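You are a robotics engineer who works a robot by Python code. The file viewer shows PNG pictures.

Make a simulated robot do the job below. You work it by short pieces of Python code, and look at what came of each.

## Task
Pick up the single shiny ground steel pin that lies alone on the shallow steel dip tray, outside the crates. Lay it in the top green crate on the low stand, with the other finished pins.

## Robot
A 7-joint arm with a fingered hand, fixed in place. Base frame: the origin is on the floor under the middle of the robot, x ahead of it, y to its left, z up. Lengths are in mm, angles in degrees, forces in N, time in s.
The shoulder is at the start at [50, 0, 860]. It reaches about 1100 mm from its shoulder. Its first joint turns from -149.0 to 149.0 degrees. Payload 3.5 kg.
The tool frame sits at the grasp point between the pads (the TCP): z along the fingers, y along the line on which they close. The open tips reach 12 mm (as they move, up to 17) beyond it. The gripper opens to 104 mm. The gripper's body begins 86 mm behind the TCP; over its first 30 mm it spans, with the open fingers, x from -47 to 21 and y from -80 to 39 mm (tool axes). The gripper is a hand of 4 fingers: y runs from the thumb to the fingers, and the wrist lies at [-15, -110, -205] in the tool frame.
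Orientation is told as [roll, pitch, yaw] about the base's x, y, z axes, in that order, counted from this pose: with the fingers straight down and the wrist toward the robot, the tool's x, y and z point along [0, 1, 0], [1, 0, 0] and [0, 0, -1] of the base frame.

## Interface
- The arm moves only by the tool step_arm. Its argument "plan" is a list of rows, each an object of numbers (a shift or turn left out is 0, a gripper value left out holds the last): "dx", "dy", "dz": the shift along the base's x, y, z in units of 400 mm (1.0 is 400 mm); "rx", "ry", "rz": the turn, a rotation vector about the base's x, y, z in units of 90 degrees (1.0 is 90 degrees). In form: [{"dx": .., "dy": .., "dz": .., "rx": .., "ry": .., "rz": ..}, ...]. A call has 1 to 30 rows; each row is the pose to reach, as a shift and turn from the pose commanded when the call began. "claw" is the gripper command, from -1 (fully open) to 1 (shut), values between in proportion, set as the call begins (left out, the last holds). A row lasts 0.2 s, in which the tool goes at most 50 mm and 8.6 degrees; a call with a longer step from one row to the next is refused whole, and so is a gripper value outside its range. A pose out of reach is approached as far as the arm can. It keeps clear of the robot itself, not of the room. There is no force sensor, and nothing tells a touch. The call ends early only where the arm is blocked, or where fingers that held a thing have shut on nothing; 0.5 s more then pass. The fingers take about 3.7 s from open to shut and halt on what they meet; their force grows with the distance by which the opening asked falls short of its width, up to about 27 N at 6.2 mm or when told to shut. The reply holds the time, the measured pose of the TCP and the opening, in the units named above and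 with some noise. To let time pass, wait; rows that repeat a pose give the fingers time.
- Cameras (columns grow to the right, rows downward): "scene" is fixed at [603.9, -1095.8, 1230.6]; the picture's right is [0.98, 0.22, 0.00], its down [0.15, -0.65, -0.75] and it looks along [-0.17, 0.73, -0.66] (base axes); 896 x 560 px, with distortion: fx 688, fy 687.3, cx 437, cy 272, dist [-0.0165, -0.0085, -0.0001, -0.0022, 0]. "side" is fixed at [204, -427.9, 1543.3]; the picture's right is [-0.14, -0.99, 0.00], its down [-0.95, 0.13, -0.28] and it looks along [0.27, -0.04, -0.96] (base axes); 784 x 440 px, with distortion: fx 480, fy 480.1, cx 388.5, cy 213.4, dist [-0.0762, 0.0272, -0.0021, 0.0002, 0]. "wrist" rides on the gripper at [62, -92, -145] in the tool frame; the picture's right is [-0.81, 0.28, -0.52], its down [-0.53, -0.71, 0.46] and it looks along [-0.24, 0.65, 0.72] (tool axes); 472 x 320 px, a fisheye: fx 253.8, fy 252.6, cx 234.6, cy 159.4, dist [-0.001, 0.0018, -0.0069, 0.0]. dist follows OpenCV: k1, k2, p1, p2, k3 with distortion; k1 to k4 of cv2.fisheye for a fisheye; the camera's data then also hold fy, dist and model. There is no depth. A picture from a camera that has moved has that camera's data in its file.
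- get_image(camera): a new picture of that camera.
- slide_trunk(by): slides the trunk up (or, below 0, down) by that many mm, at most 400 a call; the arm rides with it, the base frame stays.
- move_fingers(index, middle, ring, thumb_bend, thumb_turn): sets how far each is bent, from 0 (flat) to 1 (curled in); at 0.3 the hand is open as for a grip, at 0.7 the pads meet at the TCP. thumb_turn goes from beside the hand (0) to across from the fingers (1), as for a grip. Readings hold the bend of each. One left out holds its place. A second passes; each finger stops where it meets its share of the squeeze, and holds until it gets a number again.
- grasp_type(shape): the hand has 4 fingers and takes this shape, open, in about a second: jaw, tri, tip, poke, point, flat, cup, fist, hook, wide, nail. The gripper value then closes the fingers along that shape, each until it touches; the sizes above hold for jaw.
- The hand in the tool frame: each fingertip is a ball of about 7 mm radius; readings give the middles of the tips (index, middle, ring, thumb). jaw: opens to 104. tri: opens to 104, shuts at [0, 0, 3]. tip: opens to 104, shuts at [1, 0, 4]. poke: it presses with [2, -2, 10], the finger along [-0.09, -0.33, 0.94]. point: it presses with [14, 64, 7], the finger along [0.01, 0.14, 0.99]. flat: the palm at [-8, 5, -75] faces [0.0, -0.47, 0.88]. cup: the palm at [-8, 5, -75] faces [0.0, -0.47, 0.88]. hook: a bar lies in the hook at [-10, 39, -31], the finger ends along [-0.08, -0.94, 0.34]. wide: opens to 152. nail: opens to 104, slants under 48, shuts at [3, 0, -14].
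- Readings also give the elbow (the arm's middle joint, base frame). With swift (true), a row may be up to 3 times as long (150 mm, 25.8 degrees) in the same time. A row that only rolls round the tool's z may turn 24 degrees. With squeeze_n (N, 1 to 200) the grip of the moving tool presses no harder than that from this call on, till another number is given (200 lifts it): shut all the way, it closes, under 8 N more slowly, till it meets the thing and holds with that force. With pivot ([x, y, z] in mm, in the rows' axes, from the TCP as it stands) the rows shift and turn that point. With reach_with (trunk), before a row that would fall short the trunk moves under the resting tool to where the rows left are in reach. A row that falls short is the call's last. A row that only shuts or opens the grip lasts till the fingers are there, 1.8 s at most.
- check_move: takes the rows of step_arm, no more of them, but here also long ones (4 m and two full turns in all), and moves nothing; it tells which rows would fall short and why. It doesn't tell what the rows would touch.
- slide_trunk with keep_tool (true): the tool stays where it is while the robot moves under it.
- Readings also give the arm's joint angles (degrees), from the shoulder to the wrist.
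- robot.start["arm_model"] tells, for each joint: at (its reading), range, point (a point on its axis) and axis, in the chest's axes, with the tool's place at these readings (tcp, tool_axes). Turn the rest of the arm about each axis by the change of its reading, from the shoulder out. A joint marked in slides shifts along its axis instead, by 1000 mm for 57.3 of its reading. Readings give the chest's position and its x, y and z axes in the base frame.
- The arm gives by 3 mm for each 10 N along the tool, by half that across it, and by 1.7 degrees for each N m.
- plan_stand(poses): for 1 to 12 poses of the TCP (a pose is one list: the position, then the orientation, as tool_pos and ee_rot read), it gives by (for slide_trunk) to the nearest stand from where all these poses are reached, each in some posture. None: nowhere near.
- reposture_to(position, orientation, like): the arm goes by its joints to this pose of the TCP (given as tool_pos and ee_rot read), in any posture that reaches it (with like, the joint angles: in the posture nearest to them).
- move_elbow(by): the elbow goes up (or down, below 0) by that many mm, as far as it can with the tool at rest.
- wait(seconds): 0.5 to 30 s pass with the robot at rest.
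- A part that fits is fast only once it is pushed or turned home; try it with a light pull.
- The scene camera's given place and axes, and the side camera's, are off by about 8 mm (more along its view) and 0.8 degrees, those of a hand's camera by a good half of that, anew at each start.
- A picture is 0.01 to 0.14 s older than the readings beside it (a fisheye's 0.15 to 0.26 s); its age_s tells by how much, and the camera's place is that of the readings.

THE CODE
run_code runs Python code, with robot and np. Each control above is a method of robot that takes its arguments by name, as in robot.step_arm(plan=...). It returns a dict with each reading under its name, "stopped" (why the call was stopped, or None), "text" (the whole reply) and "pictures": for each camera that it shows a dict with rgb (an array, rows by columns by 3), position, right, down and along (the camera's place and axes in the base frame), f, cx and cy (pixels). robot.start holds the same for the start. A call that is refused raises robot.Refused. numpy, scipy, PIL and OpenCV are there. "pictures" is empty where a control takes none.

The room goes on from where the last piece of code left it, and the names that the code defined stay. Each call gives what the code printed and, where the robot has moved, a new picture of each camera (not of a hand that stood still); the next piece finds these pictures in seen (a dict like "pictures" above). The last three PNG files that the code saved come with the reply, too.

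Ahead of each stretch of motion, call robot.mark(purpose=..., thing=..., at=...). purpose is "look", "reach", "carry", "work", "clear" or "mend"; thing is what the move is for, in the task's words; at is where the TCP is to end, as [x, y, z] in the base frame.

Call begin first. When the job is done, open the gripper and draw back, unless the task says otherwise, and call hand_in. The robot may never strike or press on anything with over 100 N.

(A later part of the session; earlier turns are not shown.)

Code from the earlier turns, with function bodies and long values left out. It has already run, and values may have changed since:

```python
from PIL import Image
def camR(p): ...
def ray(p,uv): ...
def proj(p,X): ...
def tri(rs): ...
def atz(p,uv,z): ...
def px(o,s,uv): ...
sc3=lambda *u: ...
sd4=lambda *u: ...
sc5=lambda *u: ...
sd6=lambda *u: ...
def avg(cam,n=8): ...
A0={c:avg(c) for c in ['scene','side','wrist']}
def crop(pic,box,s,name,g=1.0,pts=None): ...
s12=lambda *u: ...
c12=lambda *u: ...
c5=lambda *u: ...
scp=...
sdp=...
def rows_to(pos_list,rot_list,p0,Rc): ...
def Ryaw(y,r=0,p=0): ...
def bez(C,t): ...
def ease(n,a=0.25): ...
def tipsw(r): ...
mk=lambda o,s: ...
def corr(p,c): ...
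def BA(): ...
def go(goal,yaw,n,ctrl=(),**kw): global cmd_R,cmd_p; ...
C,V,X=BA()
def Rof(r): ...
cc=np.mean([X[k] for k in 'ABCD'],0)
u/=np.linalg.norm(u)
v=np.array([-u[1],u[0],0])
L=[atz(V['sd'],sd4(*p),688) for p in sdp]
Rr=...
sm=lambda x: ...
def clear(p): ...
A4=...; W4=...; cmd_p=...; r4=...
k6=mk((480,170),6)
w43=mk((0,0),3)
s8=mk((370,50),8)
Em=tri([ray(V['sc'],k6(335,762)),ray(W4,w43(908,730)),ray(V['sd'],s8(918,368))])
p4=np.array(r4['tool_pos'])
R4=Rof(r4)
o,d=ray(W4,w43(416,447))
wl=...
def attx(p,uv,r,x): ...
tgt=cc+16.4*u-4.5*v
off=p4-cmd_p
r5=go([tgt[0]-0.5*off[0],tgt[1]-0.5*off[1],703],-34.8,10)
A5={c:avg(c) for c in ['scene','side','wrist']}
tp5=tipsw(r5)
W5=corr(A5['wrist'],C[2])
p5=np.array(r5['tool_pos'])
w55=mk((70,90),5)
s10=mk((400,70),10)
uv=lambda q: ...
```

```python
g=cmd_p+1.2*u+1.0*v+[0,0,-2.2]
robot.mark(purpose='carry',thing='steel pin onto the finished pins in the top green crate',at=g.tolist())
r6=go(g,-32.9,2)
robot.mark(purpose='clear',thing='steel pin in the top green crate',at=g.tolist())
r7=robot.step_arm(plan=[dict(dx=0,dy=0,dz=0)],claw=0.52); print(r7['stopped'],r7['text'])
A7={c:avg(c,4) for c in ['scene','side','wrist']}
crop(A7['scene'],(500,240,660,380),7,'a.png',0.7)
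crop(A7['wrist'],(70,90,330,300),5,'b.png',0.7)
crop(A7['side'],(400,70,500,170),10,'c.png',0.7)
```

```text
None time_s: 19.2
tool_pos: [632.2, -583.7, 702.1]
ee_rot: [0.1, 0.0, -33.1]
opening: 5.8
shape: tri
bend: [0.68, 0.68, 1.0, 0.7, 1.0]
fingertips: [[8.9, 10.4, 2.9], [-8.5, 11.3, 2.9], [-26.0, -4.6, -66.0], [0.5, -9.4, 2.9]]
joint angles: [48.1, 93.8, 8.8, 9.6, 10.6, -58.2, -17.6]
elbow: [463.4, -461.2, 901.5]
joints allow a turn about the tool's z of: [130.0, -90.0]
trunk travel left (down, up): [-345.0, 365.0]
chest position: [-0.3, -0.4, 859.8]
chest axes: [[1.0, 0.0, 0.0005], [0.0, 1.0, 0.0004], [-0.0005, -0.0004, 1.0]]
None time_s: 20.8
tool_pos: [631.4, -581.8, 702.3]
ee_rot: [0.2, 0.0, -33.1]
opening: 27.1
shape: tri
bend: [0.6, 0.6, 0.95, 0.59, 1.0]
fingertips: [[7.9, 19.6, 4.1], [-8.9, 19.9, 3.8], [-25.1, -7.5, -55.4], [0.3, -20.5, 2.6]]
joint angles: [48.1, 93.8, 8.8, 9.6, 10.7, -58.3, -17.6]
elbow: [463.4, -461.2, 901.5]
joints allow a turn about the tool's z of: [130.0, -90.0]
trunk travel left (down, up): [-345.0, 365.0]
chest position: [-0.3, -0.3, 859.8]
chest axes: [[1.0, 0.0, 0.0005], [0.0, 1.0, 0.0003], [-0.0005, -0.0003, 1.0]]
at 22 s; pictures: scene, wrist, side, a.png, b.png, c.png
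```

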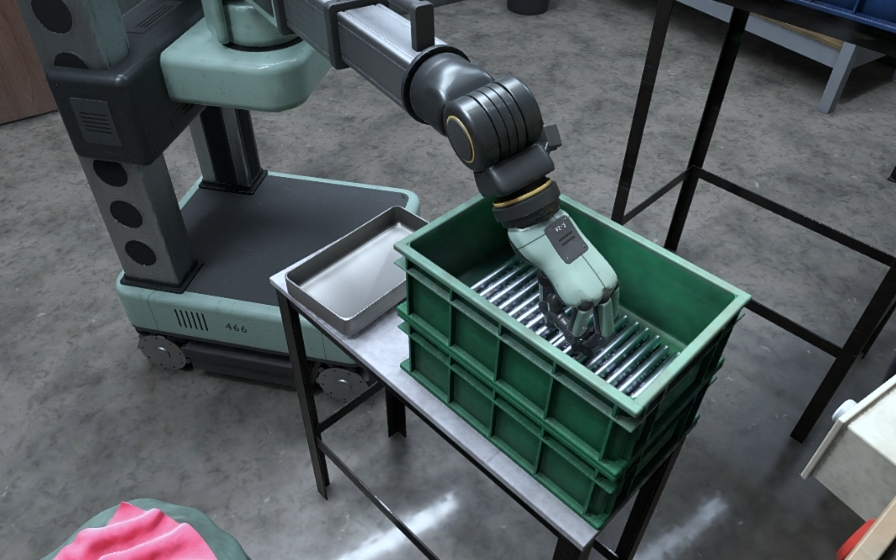

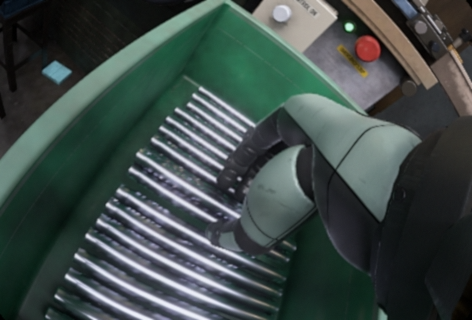

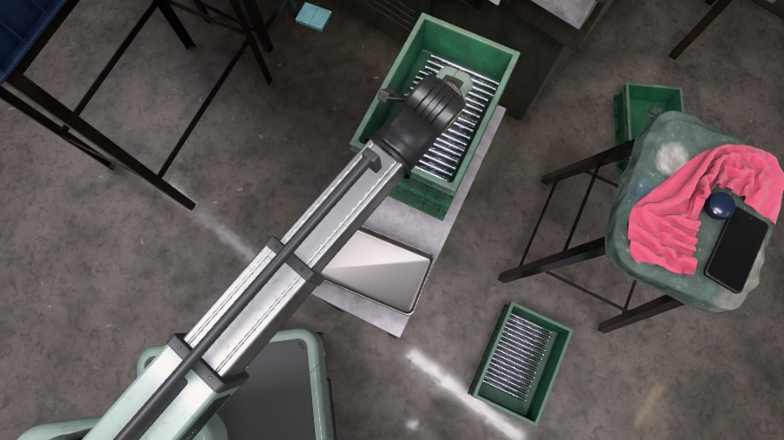

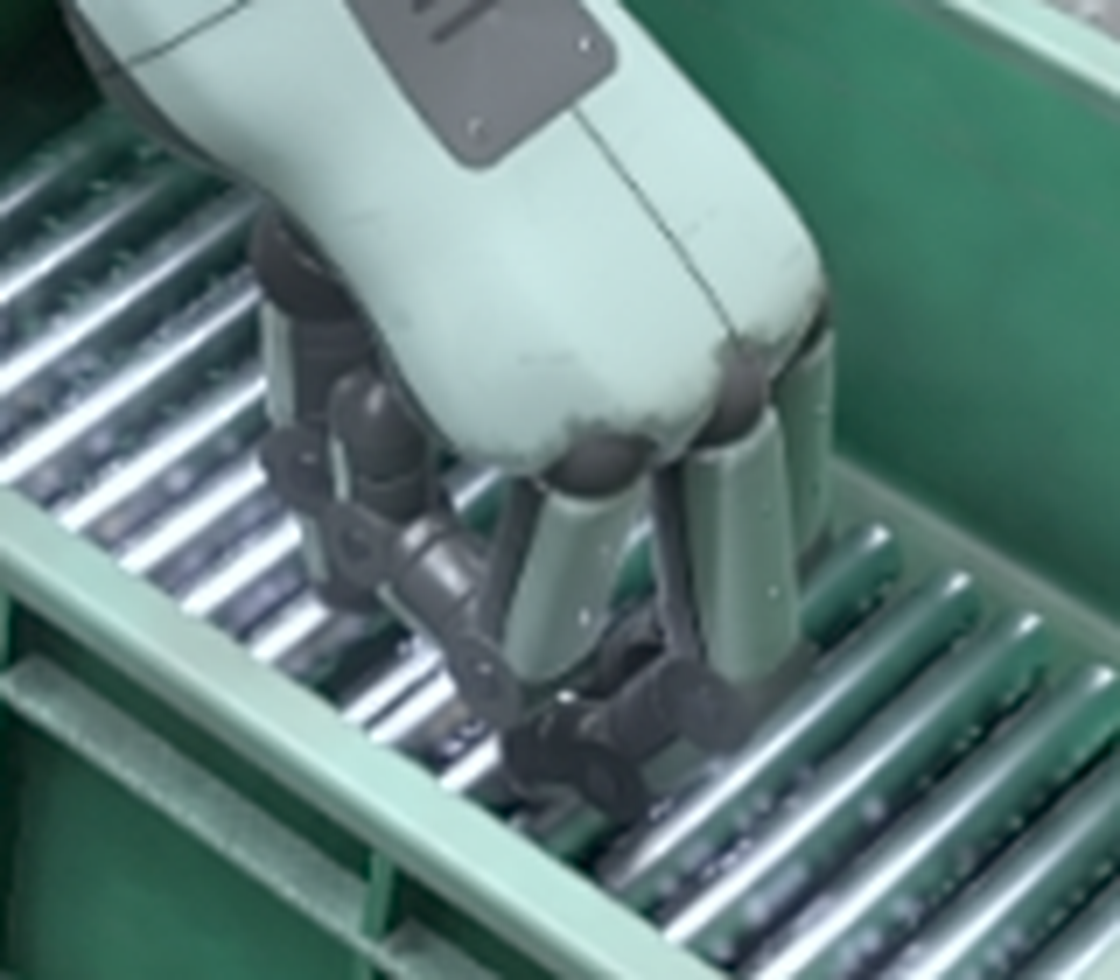

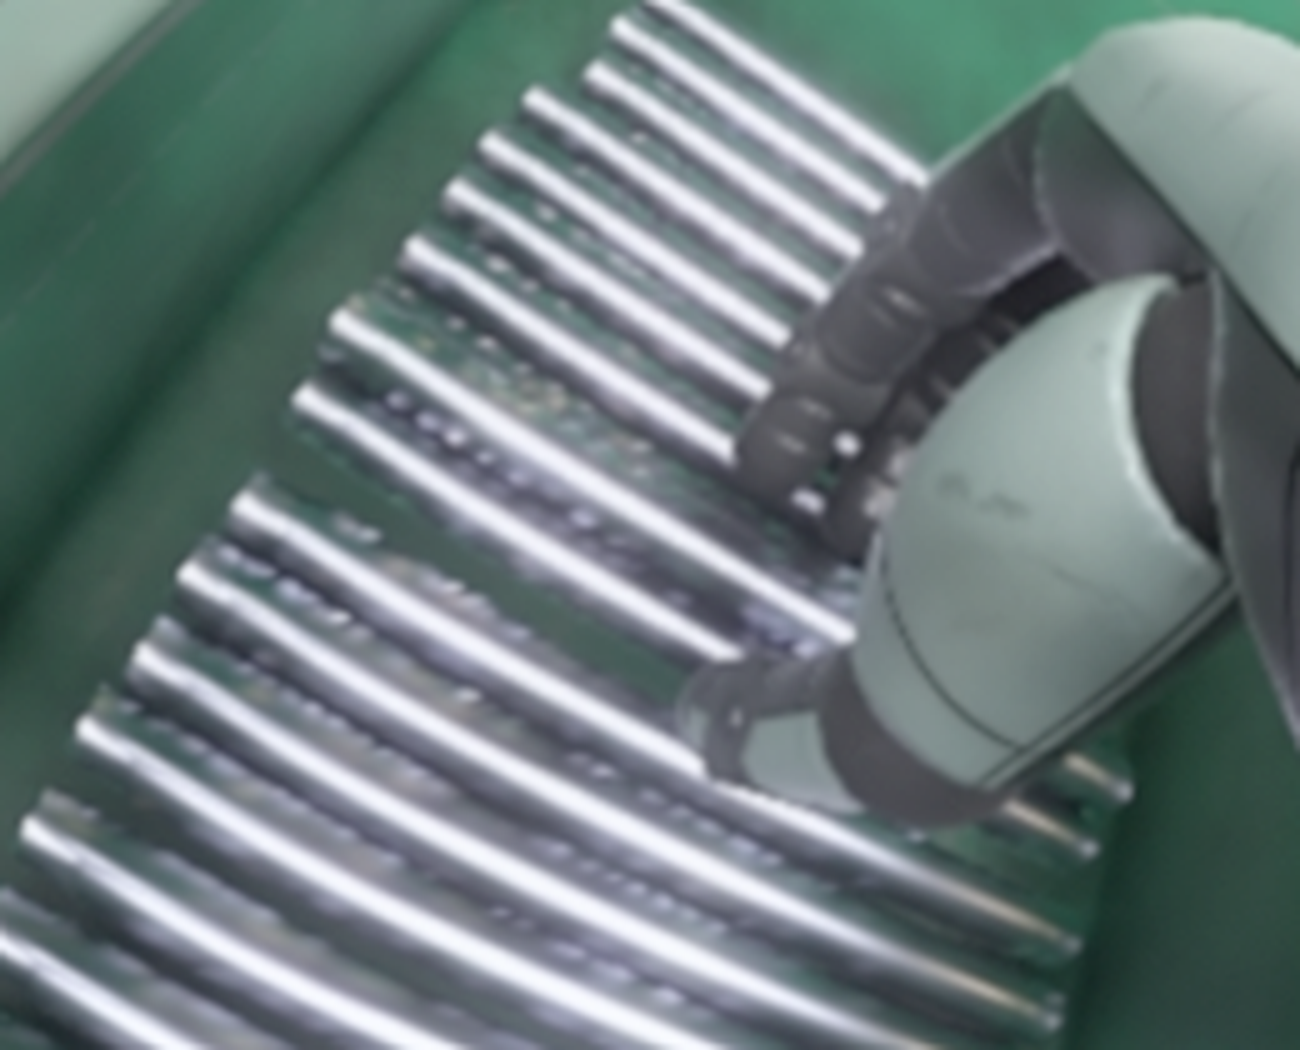

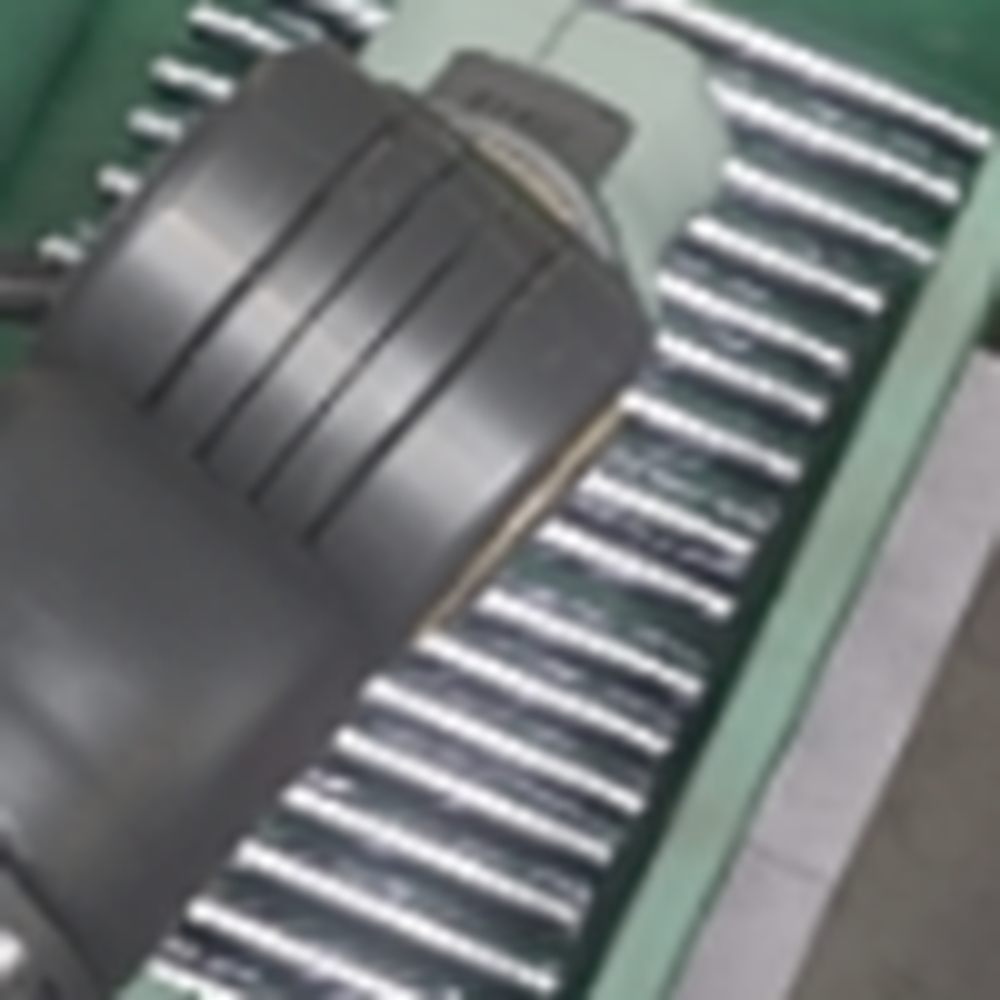

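```python
g=np.array([cmd_p[0],cmd_p[1],880.])
robot.mark(purpose='clear',thing='steel pin in the top green crate',at=g.tolist())
r8=go(g,-32.9,11,claw=-1)
A8={c:avg(c,4) for c in ['scene','side','wrist']}
crop(A8['scene'],(465,235,690,410),5,'a.png',0.7)
crop(A8['wrist'],(60,60,320,320),4,'b.png',0.8)
Image.fromarray(np.hstack([A0['scene']['rgb'][160:540,260:770],A8['scene']['rgb'][160:540,260:770]])).save('c.png')
```

```text
None time_s: 24.5
tool_pos: [633.4, -581.4, 880.9]
ee_rot: [0.2, 0.0, -33.1]
opening: 99.1
shape: tri
bend: [0.3, 0.3, 0.95, 0.33, 0.97]
fingertips: [[9.3, 58.7, 2.8], [-8.4, 58.8, 4.4], [-24.4, -6.7, -55.3], [0.1, -60.0, 1.5]]
joint angles: [47.9, 107.5, 9.8, 10.5, 9.4, -71.6, -14.8]
elbow: [467.8, -461.9, 1054.8]
joints allow a turn about the tool's z of: [110.0, -50.0]
trunk travel left (down, up): [-345.0, 365.0]
chest position: [-0.3, -0.4, 859.8]
chest axes: [[1.0, 0.0, 0.0004], [0.0, 1.0, 0.0004], [-0.0004, -0.0004, 1.0]]
at 25 s; pictures: scene, wrist, side, a.png, b.png, c.png
```

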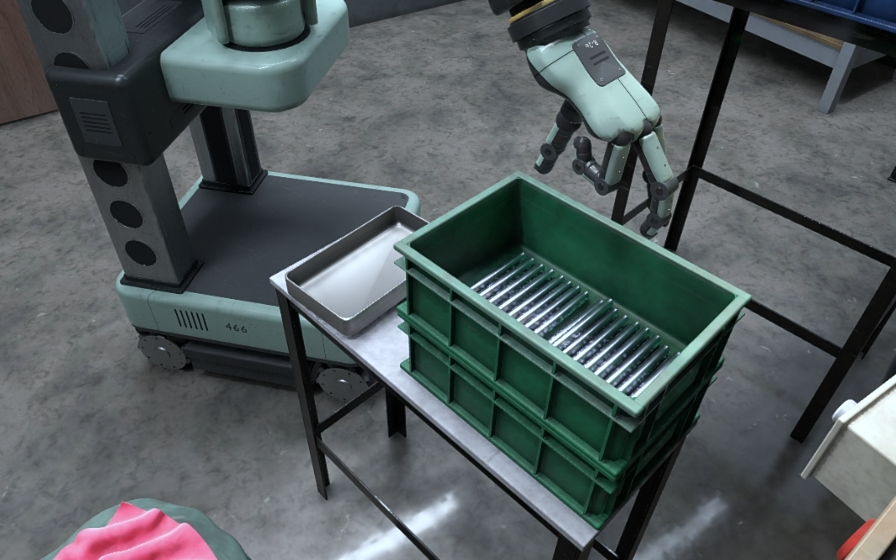

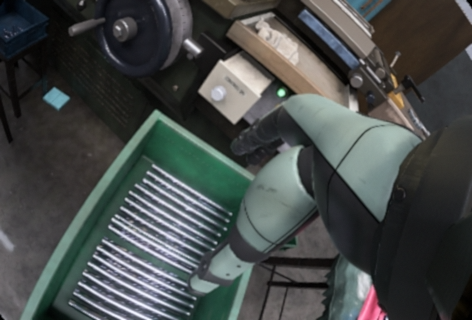

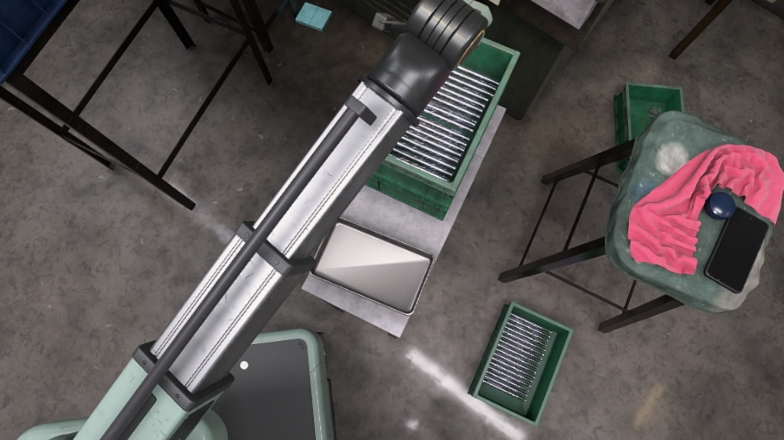

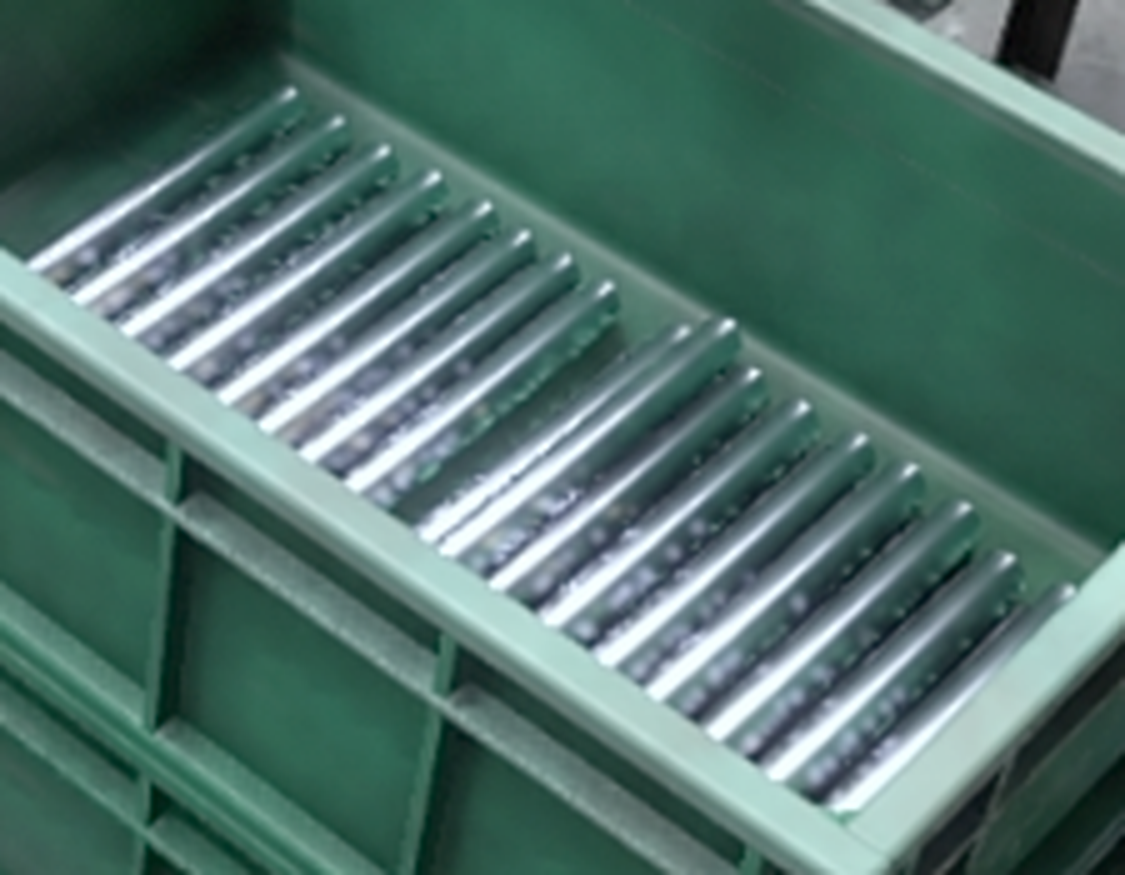

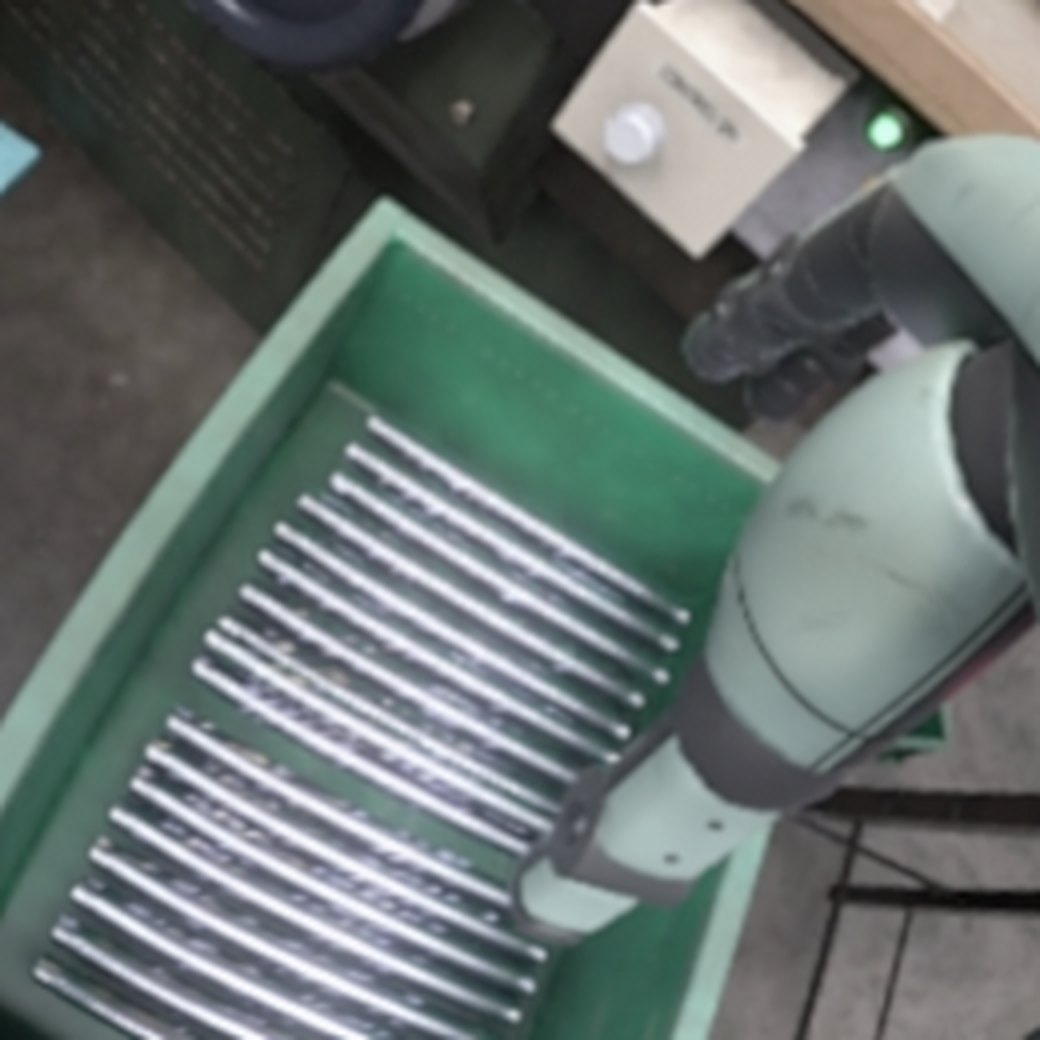

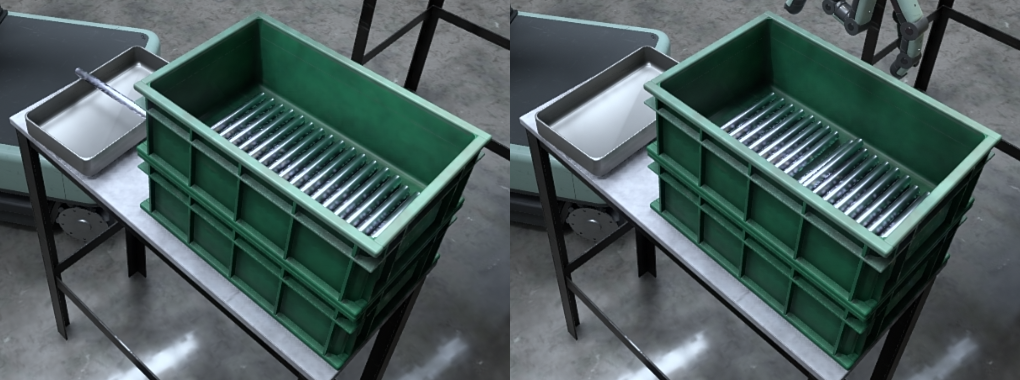

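Request:
hand_in()

```text
Handed in.
```

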